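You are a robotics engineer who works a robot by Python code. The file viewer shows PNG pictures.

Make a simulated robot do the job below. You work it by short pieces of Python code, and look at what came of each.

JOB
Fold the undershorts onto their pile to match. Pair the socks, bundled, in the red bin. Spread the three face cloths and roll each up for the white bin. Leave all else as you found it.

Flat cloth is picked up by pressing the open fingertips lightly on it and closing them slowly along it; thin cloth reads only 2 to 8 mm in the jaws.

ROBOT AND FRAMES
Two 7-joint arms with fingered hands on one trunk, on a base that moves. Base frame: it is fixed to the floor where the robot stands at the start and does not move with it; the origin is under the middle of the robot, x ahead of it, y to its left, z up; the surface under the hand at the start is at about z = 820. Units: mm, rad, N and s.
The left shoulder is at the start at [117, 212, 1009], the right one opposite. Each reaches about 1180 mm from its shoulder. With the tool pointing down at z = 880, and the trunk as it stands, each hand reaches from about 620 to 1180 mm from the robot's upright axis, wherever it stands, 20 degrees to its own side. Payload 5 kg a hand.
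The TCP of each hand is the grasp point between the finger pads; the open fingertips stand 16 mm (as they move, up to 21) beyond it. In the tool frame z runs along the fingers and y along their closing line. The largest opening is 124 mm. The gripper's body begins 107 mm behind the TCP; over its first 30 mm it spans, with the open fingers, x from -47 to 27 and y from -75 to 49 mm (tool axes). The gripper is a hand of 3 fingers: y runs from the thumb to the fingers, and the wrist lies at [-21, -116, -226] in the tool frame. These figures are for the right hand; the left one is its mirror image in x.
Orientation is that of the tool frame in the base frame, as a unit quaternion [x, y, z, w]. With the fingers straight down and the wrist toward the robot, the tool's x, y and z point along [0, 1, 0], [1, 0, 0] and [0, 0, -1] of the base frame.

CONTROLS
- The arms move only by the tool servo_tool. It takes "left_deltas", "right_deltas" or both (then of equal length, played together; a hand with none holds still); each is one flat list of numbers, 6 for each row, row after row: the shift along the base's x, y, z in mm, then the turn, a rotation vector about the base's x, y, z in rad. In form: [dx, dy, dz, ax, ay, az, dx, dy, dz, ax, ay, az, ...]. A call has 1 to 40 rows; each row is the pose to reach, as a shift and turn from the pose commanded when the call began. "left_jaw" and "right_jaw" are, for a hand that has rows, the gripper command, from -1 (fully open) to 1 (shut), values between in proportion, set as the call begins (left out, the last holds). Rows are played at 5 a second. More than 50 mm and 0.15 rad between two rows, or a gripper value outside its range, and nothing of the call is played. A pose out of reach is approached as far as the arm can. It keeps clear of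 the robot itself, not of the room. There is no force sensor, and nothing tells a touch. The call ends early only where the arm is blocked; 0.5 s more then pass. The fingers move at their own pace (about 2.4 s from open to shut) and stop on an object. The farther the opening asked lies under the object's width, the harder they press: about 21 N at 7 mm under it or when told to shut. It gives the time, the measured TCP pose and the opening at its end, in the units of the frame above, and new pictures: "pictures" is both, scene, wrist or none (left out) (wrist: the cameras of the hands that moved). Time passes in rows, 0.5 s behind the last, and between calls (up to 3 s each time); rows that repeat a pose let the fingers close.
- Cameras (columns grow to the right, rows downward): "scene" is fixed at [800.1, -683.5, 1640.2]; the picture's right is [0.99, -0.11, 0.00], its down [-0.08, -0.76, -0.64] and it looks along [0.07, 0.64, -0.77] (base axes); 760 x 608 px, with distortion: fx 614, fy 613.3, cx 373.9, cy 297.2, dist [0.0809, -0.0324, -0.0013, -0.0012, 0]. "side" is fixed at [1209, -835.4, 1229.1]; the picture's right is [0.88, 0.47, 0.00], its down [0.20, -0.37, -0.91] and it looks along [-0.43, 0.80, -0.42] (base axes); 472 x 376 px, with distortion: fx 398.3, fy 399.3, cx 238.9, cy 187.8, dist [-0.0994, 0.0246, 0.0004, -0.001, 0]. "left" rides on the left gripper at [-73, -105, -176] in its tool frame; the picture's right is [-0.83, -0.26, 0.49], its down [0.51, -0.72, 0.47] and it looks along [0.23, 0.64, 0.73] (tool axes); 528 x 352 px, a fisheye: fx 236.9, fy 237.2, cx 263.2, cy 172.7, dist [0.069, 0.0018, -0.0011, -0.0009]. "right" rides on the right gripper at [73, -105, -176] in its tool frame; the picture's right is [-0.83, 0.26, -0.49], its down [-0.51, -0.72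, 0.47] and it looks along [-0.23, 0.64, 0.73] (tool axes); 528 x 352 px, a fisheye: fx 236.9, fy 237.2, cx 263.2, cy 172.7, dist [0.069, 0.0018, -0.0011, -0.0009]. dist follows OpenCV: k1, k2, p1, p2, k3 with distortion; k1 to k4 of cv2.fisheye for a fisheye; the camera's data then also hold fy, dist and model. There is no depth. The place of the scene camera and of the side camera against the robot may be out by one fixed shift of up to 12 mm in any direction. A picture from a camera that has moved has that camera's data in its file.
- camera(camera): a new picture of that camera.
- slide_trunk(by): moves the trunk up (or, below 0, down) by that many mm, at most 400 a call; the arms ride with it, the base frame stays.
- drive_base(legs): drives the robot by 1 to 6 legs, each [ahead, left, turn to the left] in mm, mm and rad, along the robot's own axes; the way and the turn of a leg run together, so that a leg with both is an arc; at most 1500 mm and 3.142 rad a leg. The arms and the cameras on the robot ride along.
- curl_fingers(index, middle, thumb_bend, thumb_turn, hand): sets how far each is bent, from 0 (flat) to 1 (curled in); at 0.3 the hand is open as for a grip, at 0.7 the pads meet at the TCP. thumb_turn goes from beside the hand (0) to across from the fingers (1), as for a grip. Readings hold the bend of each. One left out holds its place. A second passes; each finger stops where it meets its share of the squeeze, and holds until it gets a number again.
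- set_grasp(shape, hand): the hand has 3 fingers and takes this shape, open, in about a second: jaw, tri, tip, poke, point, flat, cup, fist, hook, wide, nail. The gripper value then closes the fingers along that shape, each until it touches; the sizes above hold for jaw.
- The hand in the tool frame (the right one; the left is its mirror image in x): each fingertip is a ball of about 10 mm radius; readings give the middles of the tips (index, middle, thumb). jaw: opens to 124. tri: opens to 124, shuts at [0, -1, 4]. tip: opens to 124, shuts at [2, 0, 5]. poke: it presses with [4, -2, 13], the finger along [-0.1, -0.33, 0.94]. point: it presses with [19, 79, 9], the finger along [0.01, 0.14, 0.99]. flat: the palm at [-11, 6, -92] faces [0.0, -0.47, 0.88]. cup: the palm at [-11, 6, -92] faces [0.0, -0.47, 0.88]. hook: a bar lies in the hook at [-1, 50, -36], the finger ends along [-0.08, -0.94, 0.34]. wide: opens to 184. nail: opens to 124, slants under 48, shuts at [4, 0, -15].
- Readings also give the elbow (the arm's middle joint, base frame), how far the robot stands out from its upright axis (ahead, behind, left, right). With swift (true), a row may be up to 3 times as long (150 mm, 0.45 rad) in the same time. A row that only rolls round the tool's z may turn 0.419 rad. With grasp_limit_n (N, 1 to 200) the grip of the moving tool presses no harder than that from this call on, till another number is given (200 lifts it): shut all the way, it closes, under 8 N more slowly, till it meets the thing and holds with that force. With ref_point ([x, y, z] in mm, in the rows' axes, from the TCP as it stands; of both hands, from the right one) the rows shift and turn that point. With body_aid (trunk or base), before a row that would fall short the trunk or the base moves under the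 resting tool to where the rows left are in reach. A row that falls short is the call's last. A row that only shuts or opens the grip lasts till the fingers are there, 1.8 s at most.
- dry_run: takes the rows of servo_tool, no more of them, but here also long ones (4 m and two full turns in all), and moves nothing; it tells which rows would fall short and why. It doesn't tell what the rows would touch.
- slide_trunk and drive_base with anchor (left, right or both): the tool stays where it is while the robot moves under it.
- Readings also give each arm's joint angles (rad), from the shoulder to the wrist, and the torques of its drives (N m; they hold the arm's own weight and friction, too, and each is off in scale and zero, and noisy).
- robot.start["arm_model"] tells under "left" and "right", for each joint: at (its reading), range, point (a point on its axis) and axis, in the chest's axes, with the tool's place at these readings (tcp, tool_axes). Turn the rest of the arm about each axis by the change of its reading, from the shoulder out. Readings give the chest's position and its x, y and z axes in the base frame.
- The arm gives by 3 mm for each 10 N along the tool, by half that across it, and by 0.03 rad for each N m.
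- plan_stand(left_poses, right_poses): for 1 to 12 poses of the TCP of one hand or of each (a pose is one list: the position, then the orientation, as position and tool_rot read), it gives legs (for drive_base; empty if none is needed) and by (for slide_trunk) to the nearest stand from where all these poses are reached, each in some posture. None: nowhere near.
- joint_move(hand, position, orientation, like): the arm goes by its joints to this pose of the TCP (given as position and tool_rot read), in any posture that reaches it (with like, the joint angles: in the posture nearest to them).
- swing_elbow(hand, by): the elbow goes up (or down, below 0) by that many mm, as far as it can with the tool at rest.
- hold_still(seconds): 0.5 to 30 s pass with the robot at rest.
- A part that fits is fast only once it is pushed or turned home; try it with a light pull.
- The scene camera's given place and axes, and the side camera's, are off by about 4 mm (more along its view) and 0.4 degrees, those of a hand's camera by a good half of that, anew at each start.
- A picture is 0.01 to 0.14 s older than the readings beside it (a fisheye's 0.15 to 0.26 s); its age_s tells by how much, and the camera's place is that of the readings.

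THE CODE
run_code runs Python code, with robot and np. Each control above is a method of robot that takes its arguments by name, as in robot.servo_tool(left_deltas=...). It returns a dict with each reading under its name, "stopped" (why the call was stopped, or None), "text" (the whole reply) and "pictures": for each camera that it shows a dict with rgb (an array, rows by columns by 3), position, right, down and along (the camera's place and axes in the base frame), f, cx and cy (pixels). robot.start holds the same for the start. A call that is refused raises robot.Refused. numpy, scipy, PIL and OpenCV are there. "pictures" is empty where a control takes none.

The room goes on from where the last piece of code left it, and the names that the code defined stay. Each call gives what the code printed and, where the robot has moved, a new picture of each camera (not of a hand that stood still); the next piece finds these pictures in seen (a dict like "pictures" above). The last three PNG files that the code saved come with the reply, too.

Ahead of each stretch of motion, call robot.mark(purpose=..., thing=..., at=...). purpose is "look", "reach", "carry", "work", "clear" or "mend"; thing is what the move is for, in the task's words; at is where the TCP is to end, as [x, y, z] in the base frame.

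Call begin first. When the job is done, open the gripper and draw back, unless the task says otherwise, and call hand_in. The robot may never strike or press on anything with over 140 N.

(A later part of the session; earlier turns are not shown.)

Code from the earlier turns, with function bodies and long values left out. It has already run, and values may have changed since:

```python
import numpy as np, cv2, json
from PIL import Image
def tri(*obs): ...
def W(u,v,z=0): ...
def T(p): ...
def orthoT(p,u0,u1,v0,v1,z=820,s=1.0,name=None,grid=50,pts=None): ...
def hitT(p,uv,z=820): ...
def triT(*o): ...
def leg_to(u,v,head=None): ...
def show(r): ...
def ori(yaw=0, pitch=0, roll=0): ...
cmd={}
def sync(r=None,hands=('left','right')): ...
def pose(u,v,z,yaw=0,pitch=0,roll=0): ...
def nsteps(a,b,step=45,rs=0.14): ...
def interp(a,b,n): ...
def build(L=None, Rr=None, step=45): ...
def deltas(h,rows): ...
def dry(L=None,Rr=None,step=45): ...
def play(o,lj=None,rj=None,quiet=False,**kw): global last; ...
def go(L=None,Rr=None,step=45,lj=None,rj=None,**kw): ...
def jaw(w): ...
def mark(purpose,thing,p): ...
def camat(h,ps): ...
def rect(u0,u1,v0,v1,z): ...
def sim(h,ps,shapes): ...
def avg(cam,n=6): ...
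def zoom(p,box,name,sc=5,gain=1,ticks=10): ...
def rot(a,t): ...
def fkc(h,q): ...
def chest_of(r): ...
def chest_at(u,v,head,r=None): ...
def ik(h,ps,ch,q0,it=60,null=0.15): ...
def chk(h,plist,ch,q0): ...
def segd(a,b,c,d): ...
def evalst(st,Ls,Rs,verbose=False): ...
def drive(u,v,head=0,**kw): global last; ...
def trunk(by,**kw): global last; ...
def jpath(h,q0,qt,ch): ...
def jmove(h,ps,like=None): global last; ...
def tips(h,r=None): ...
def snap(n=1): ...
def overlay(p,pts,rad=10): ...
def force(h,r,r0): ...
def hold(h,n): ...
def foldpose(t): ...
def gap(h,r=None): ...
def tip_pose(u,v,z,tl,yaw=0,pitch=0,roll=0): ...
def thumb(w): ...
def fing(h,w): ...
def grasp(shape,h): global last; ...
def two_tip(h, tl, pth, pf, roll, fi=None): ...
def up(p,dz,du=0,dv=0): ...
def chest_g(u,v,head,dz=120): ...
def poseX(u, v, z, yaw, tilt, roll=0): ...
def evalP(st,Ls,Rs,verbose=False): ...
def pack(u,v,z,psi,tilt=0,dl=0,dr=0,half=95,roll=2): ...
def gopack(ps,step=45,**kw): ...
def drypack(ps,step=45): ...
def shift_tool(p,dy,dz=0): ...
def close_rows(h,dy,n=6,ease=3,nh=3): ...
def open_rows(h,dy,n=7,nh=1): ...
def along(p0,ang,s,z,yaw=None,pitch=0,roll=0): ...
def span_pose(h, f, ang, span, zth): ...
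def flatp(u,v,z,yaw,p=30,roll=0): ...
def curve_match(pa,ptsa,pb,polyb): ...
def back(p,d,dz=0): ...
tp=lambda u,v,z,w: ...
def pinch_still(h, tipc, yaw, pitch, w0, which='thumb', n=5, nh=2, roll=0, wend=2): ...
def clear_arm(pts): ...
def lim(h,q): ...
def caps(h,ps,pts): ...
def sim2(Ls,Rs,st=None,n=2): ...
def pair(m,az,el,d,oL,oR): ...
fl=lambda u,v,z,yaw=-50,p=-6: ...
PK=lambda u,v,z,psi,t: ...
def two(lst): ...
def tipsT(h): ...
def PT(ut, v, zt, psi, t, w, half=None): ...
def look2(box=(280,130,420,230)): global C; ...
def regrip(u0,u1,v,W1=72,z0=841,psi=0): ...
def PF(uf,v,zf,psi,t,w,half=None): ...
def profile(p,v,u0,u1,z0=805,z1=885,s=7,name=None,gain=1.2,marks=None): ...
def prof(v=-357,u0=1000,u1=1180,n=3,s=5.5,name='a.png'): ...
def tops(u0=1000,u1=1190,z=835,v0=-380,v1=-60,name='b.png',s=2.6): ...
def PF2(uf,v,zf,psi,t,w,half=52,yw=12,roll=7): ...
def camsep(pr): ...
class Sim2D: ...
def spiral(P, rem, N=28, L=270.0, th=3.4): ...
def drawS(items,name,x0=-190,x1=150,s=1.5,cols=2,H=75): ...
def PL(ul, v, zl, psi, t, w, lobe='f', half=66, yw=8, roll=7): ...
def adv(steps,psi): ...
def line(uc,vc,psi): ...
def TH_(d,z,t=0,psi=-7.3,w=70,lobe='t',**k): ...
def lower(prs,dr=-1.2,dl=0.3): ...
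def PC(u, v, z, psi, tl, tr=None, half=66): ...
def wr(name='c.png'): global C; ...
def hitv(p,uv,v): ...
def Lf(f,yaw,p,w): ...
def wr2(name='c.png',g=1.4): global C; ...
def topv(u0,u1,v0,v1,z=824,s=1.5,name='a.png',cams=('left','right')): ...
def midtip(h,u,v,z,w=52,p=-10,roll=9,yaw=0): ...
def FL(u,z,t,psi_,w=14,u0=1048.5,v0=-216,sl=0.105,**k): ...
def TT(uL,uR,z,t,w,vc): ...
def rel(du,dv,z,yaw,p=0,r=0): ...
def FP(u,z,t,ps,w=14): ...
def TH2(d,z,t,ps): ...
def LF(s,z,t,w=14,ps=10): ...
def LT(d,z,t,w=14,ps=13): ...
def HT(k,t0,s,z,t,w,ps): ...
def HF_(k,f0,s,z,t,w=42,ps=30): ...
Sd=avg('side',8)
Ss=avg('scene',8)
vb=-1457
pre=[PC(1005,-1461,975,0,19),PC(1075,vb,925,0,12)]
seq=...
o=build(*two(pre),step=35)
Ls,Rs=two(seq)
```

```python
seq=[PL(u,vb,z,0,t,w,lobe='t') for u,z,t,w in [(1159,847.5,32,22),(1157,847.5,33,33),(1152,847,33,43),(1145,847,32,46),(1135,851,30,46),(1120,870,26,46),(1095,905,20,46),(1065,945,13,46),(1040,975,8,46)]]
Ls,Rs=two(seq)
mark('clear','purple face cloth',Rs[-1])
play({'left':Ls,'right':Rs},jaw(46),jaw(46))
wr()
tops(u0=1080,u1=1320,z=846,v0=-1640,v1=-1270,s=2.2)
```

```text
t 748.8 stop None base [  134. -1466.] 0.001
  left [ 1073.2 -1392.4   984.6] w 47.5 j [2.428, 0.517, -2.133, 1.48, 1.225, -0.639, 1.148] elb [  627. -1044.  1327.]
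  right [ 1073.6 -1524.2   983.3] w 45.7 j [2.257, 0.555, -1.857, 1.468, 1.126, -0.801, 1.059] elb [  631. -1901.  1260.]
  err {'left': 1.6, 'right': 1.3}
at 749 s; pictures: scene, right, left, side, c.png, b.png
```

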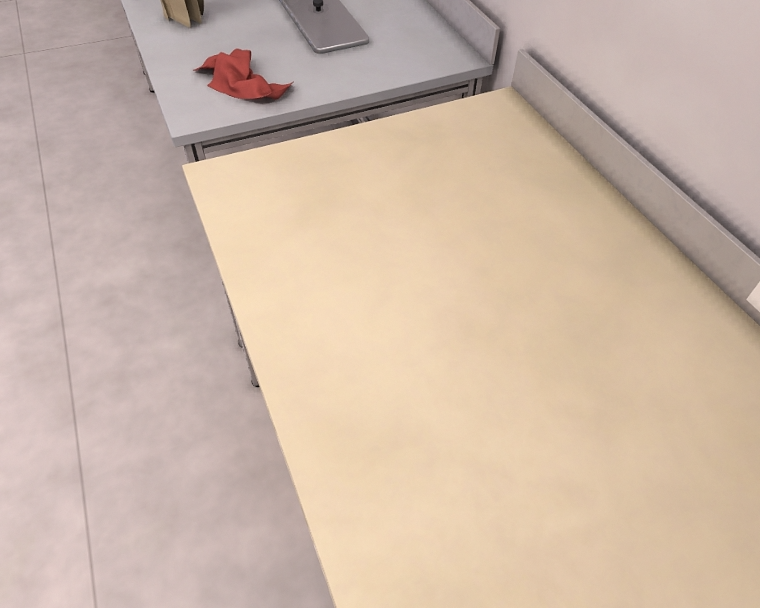

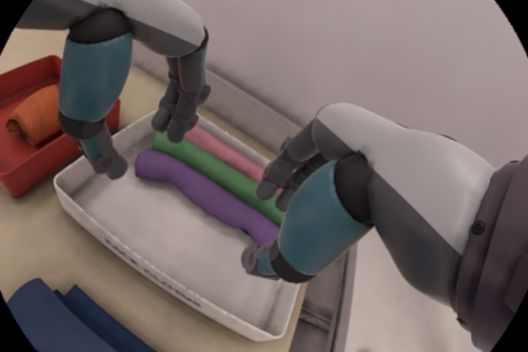

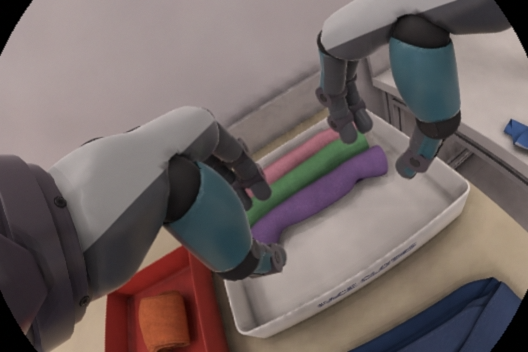

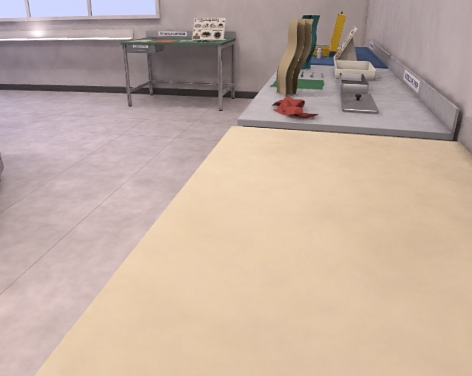

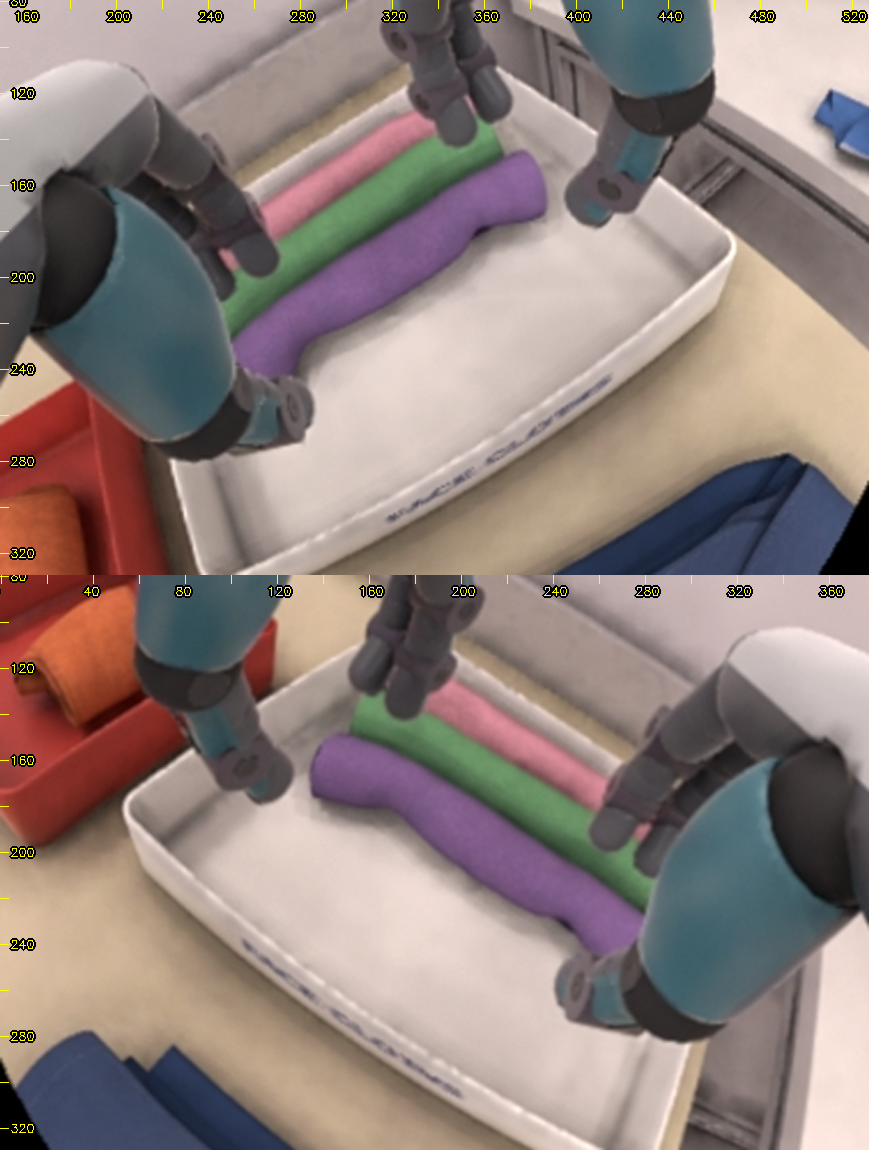

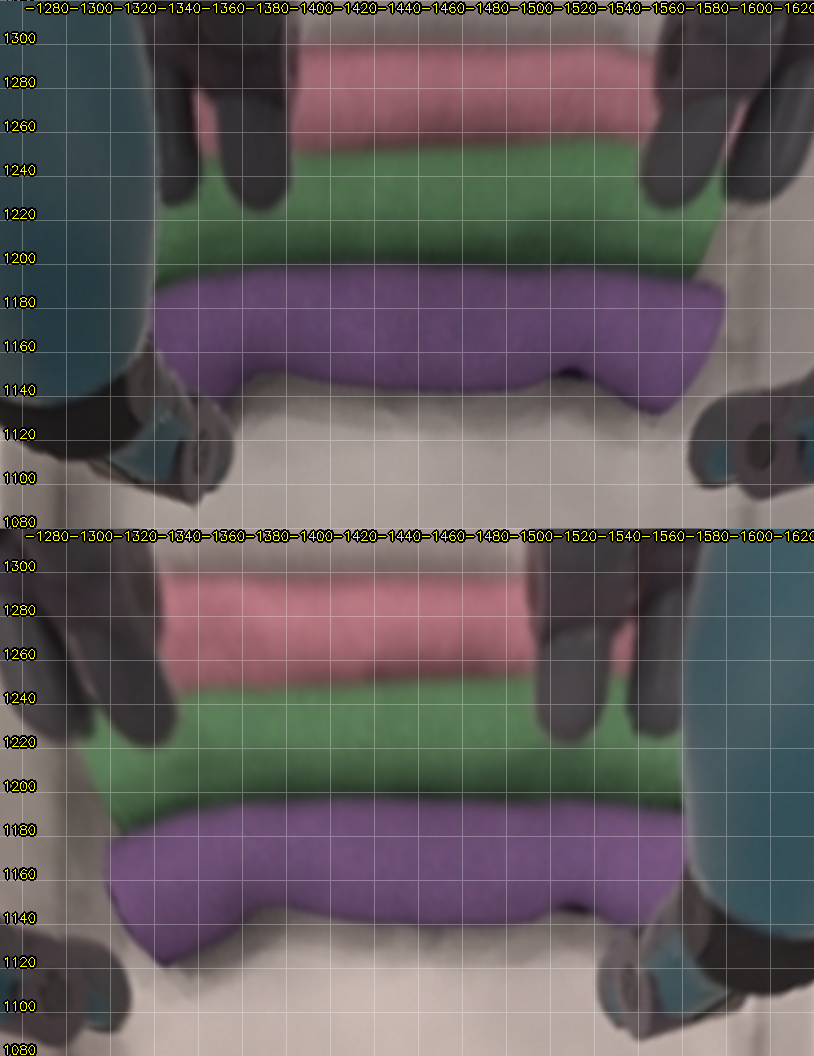

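```python
L1=pose(860,-1320,1080,-5,8); R1=pose(860,-1610,1080,5,8)
mark('clear','face cloths',R1)
go([L1],[R1],step=40,lj=-1,rj=-1)
last=robot.hold_still(seconds=4)
C=snap(4)
Image.fromarray(np.vstack([zoom(C['left'],(100,0,528,352),None,2.2,1.2,ticks=20),zoom(C['right'],(0,0,428,352),None,2.2,1.2,ticks=20)])).save('a.png')
tops(u0=1000,u1=1330,z=846,v0=-1660,v1=-1250,s=2)
print(last['left_opening'] if 'left_opening' in last else '', last['right_opening'] if 'right_opening' in last else '')
```

```text
t 751.5 stop None base [  134. -1466.] 0.001
  left [  858.3 -1320.9  1080.2] w 116.7 j [2.604, 0.894, -1.976, 2.126, 1.079, -1.103, 1.309] elb [ 504. -903. 1347.]
  right [  857.7 -1610.2  1081.8] w 120.9 j [2.527, 0.908, -1.881, 2.122, 1.066, -1.148, 1.278] elb [  509. -2033.  1324.]
  err {'left': 1.9, 'right': 2.9}
at 758 s; pictures: scene, right, left, side, a.png, b.png
```

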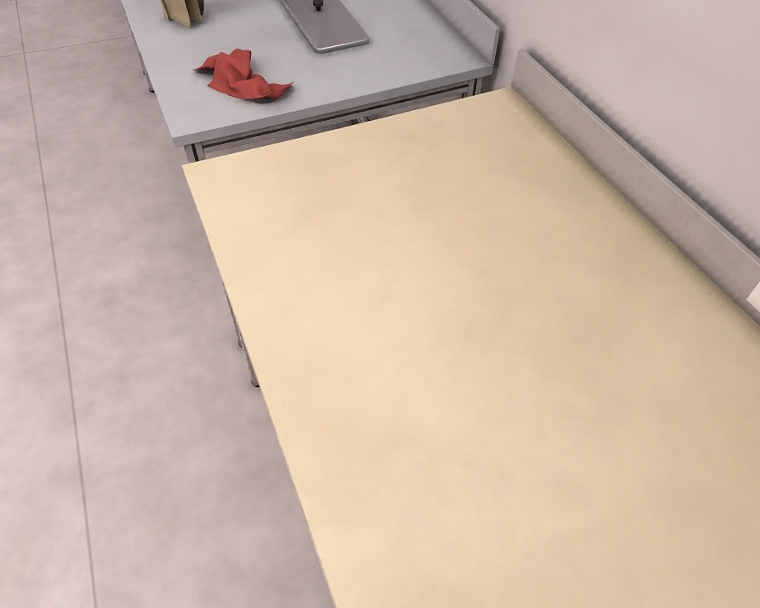

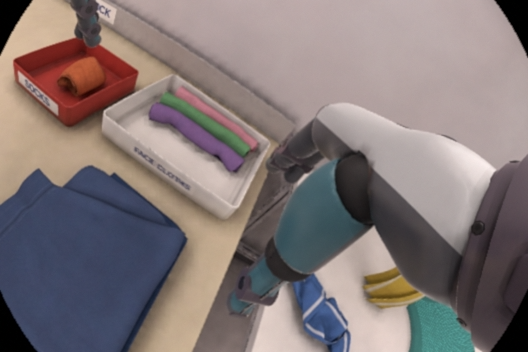

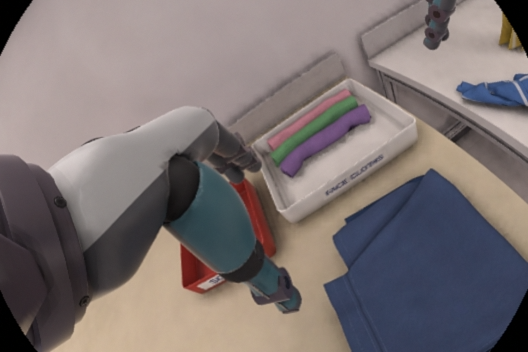

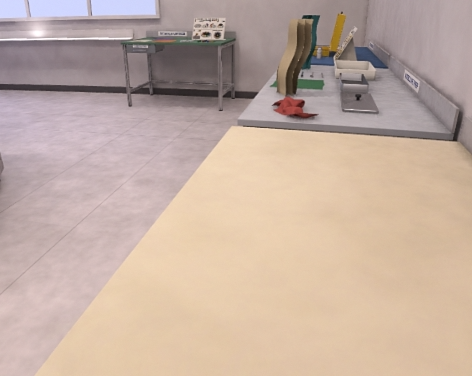

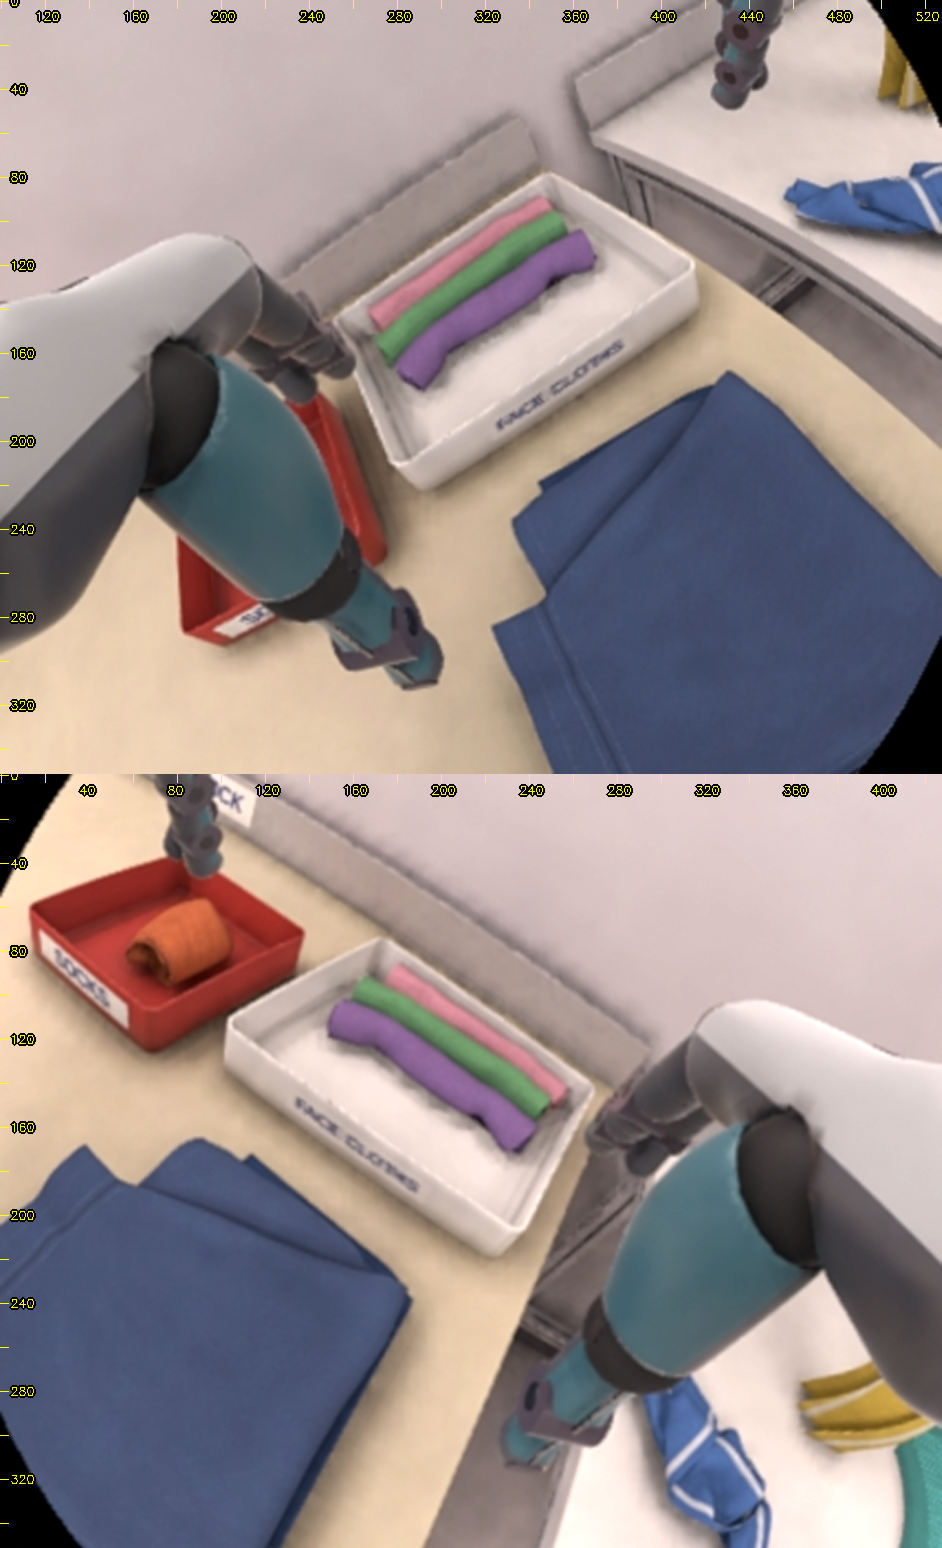

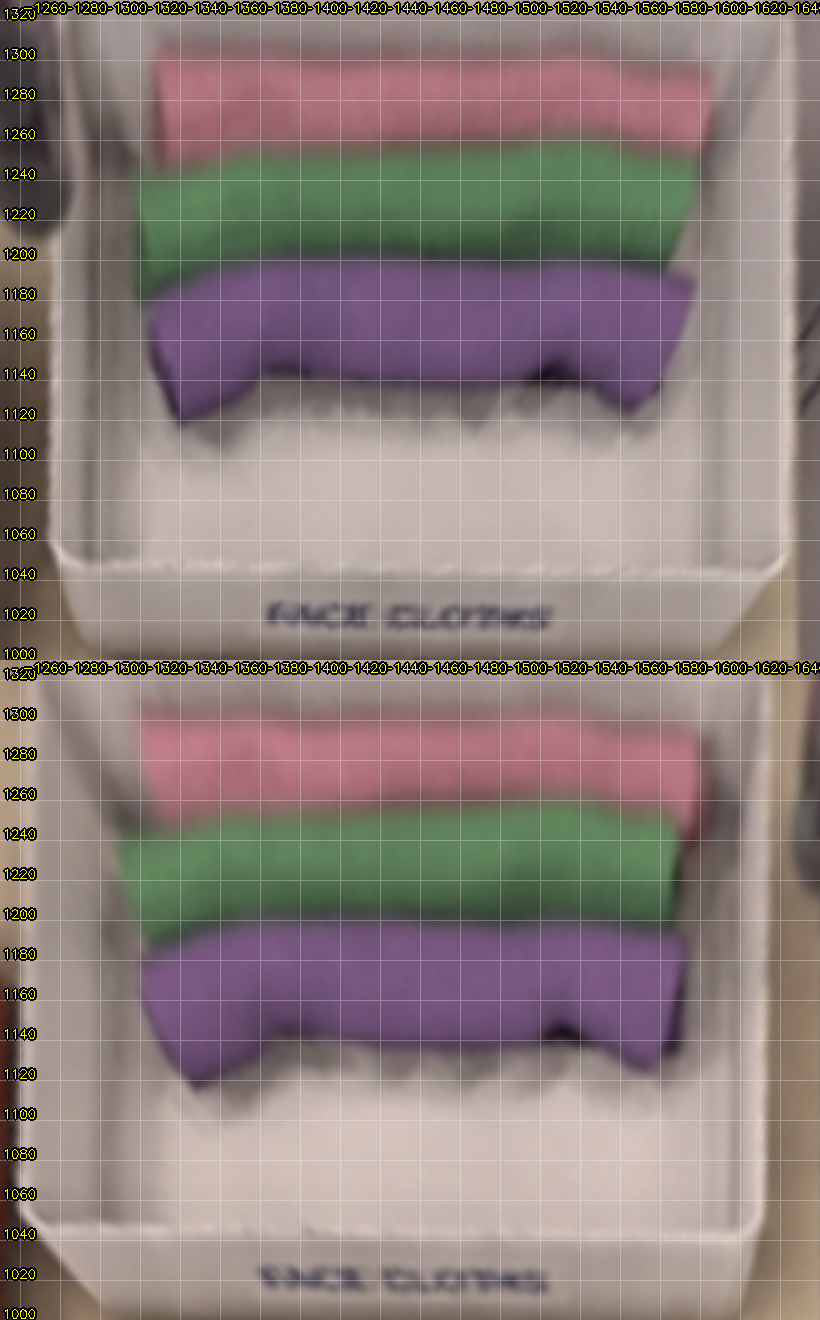

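Request:
hand_in()

```text
Handed in.
```

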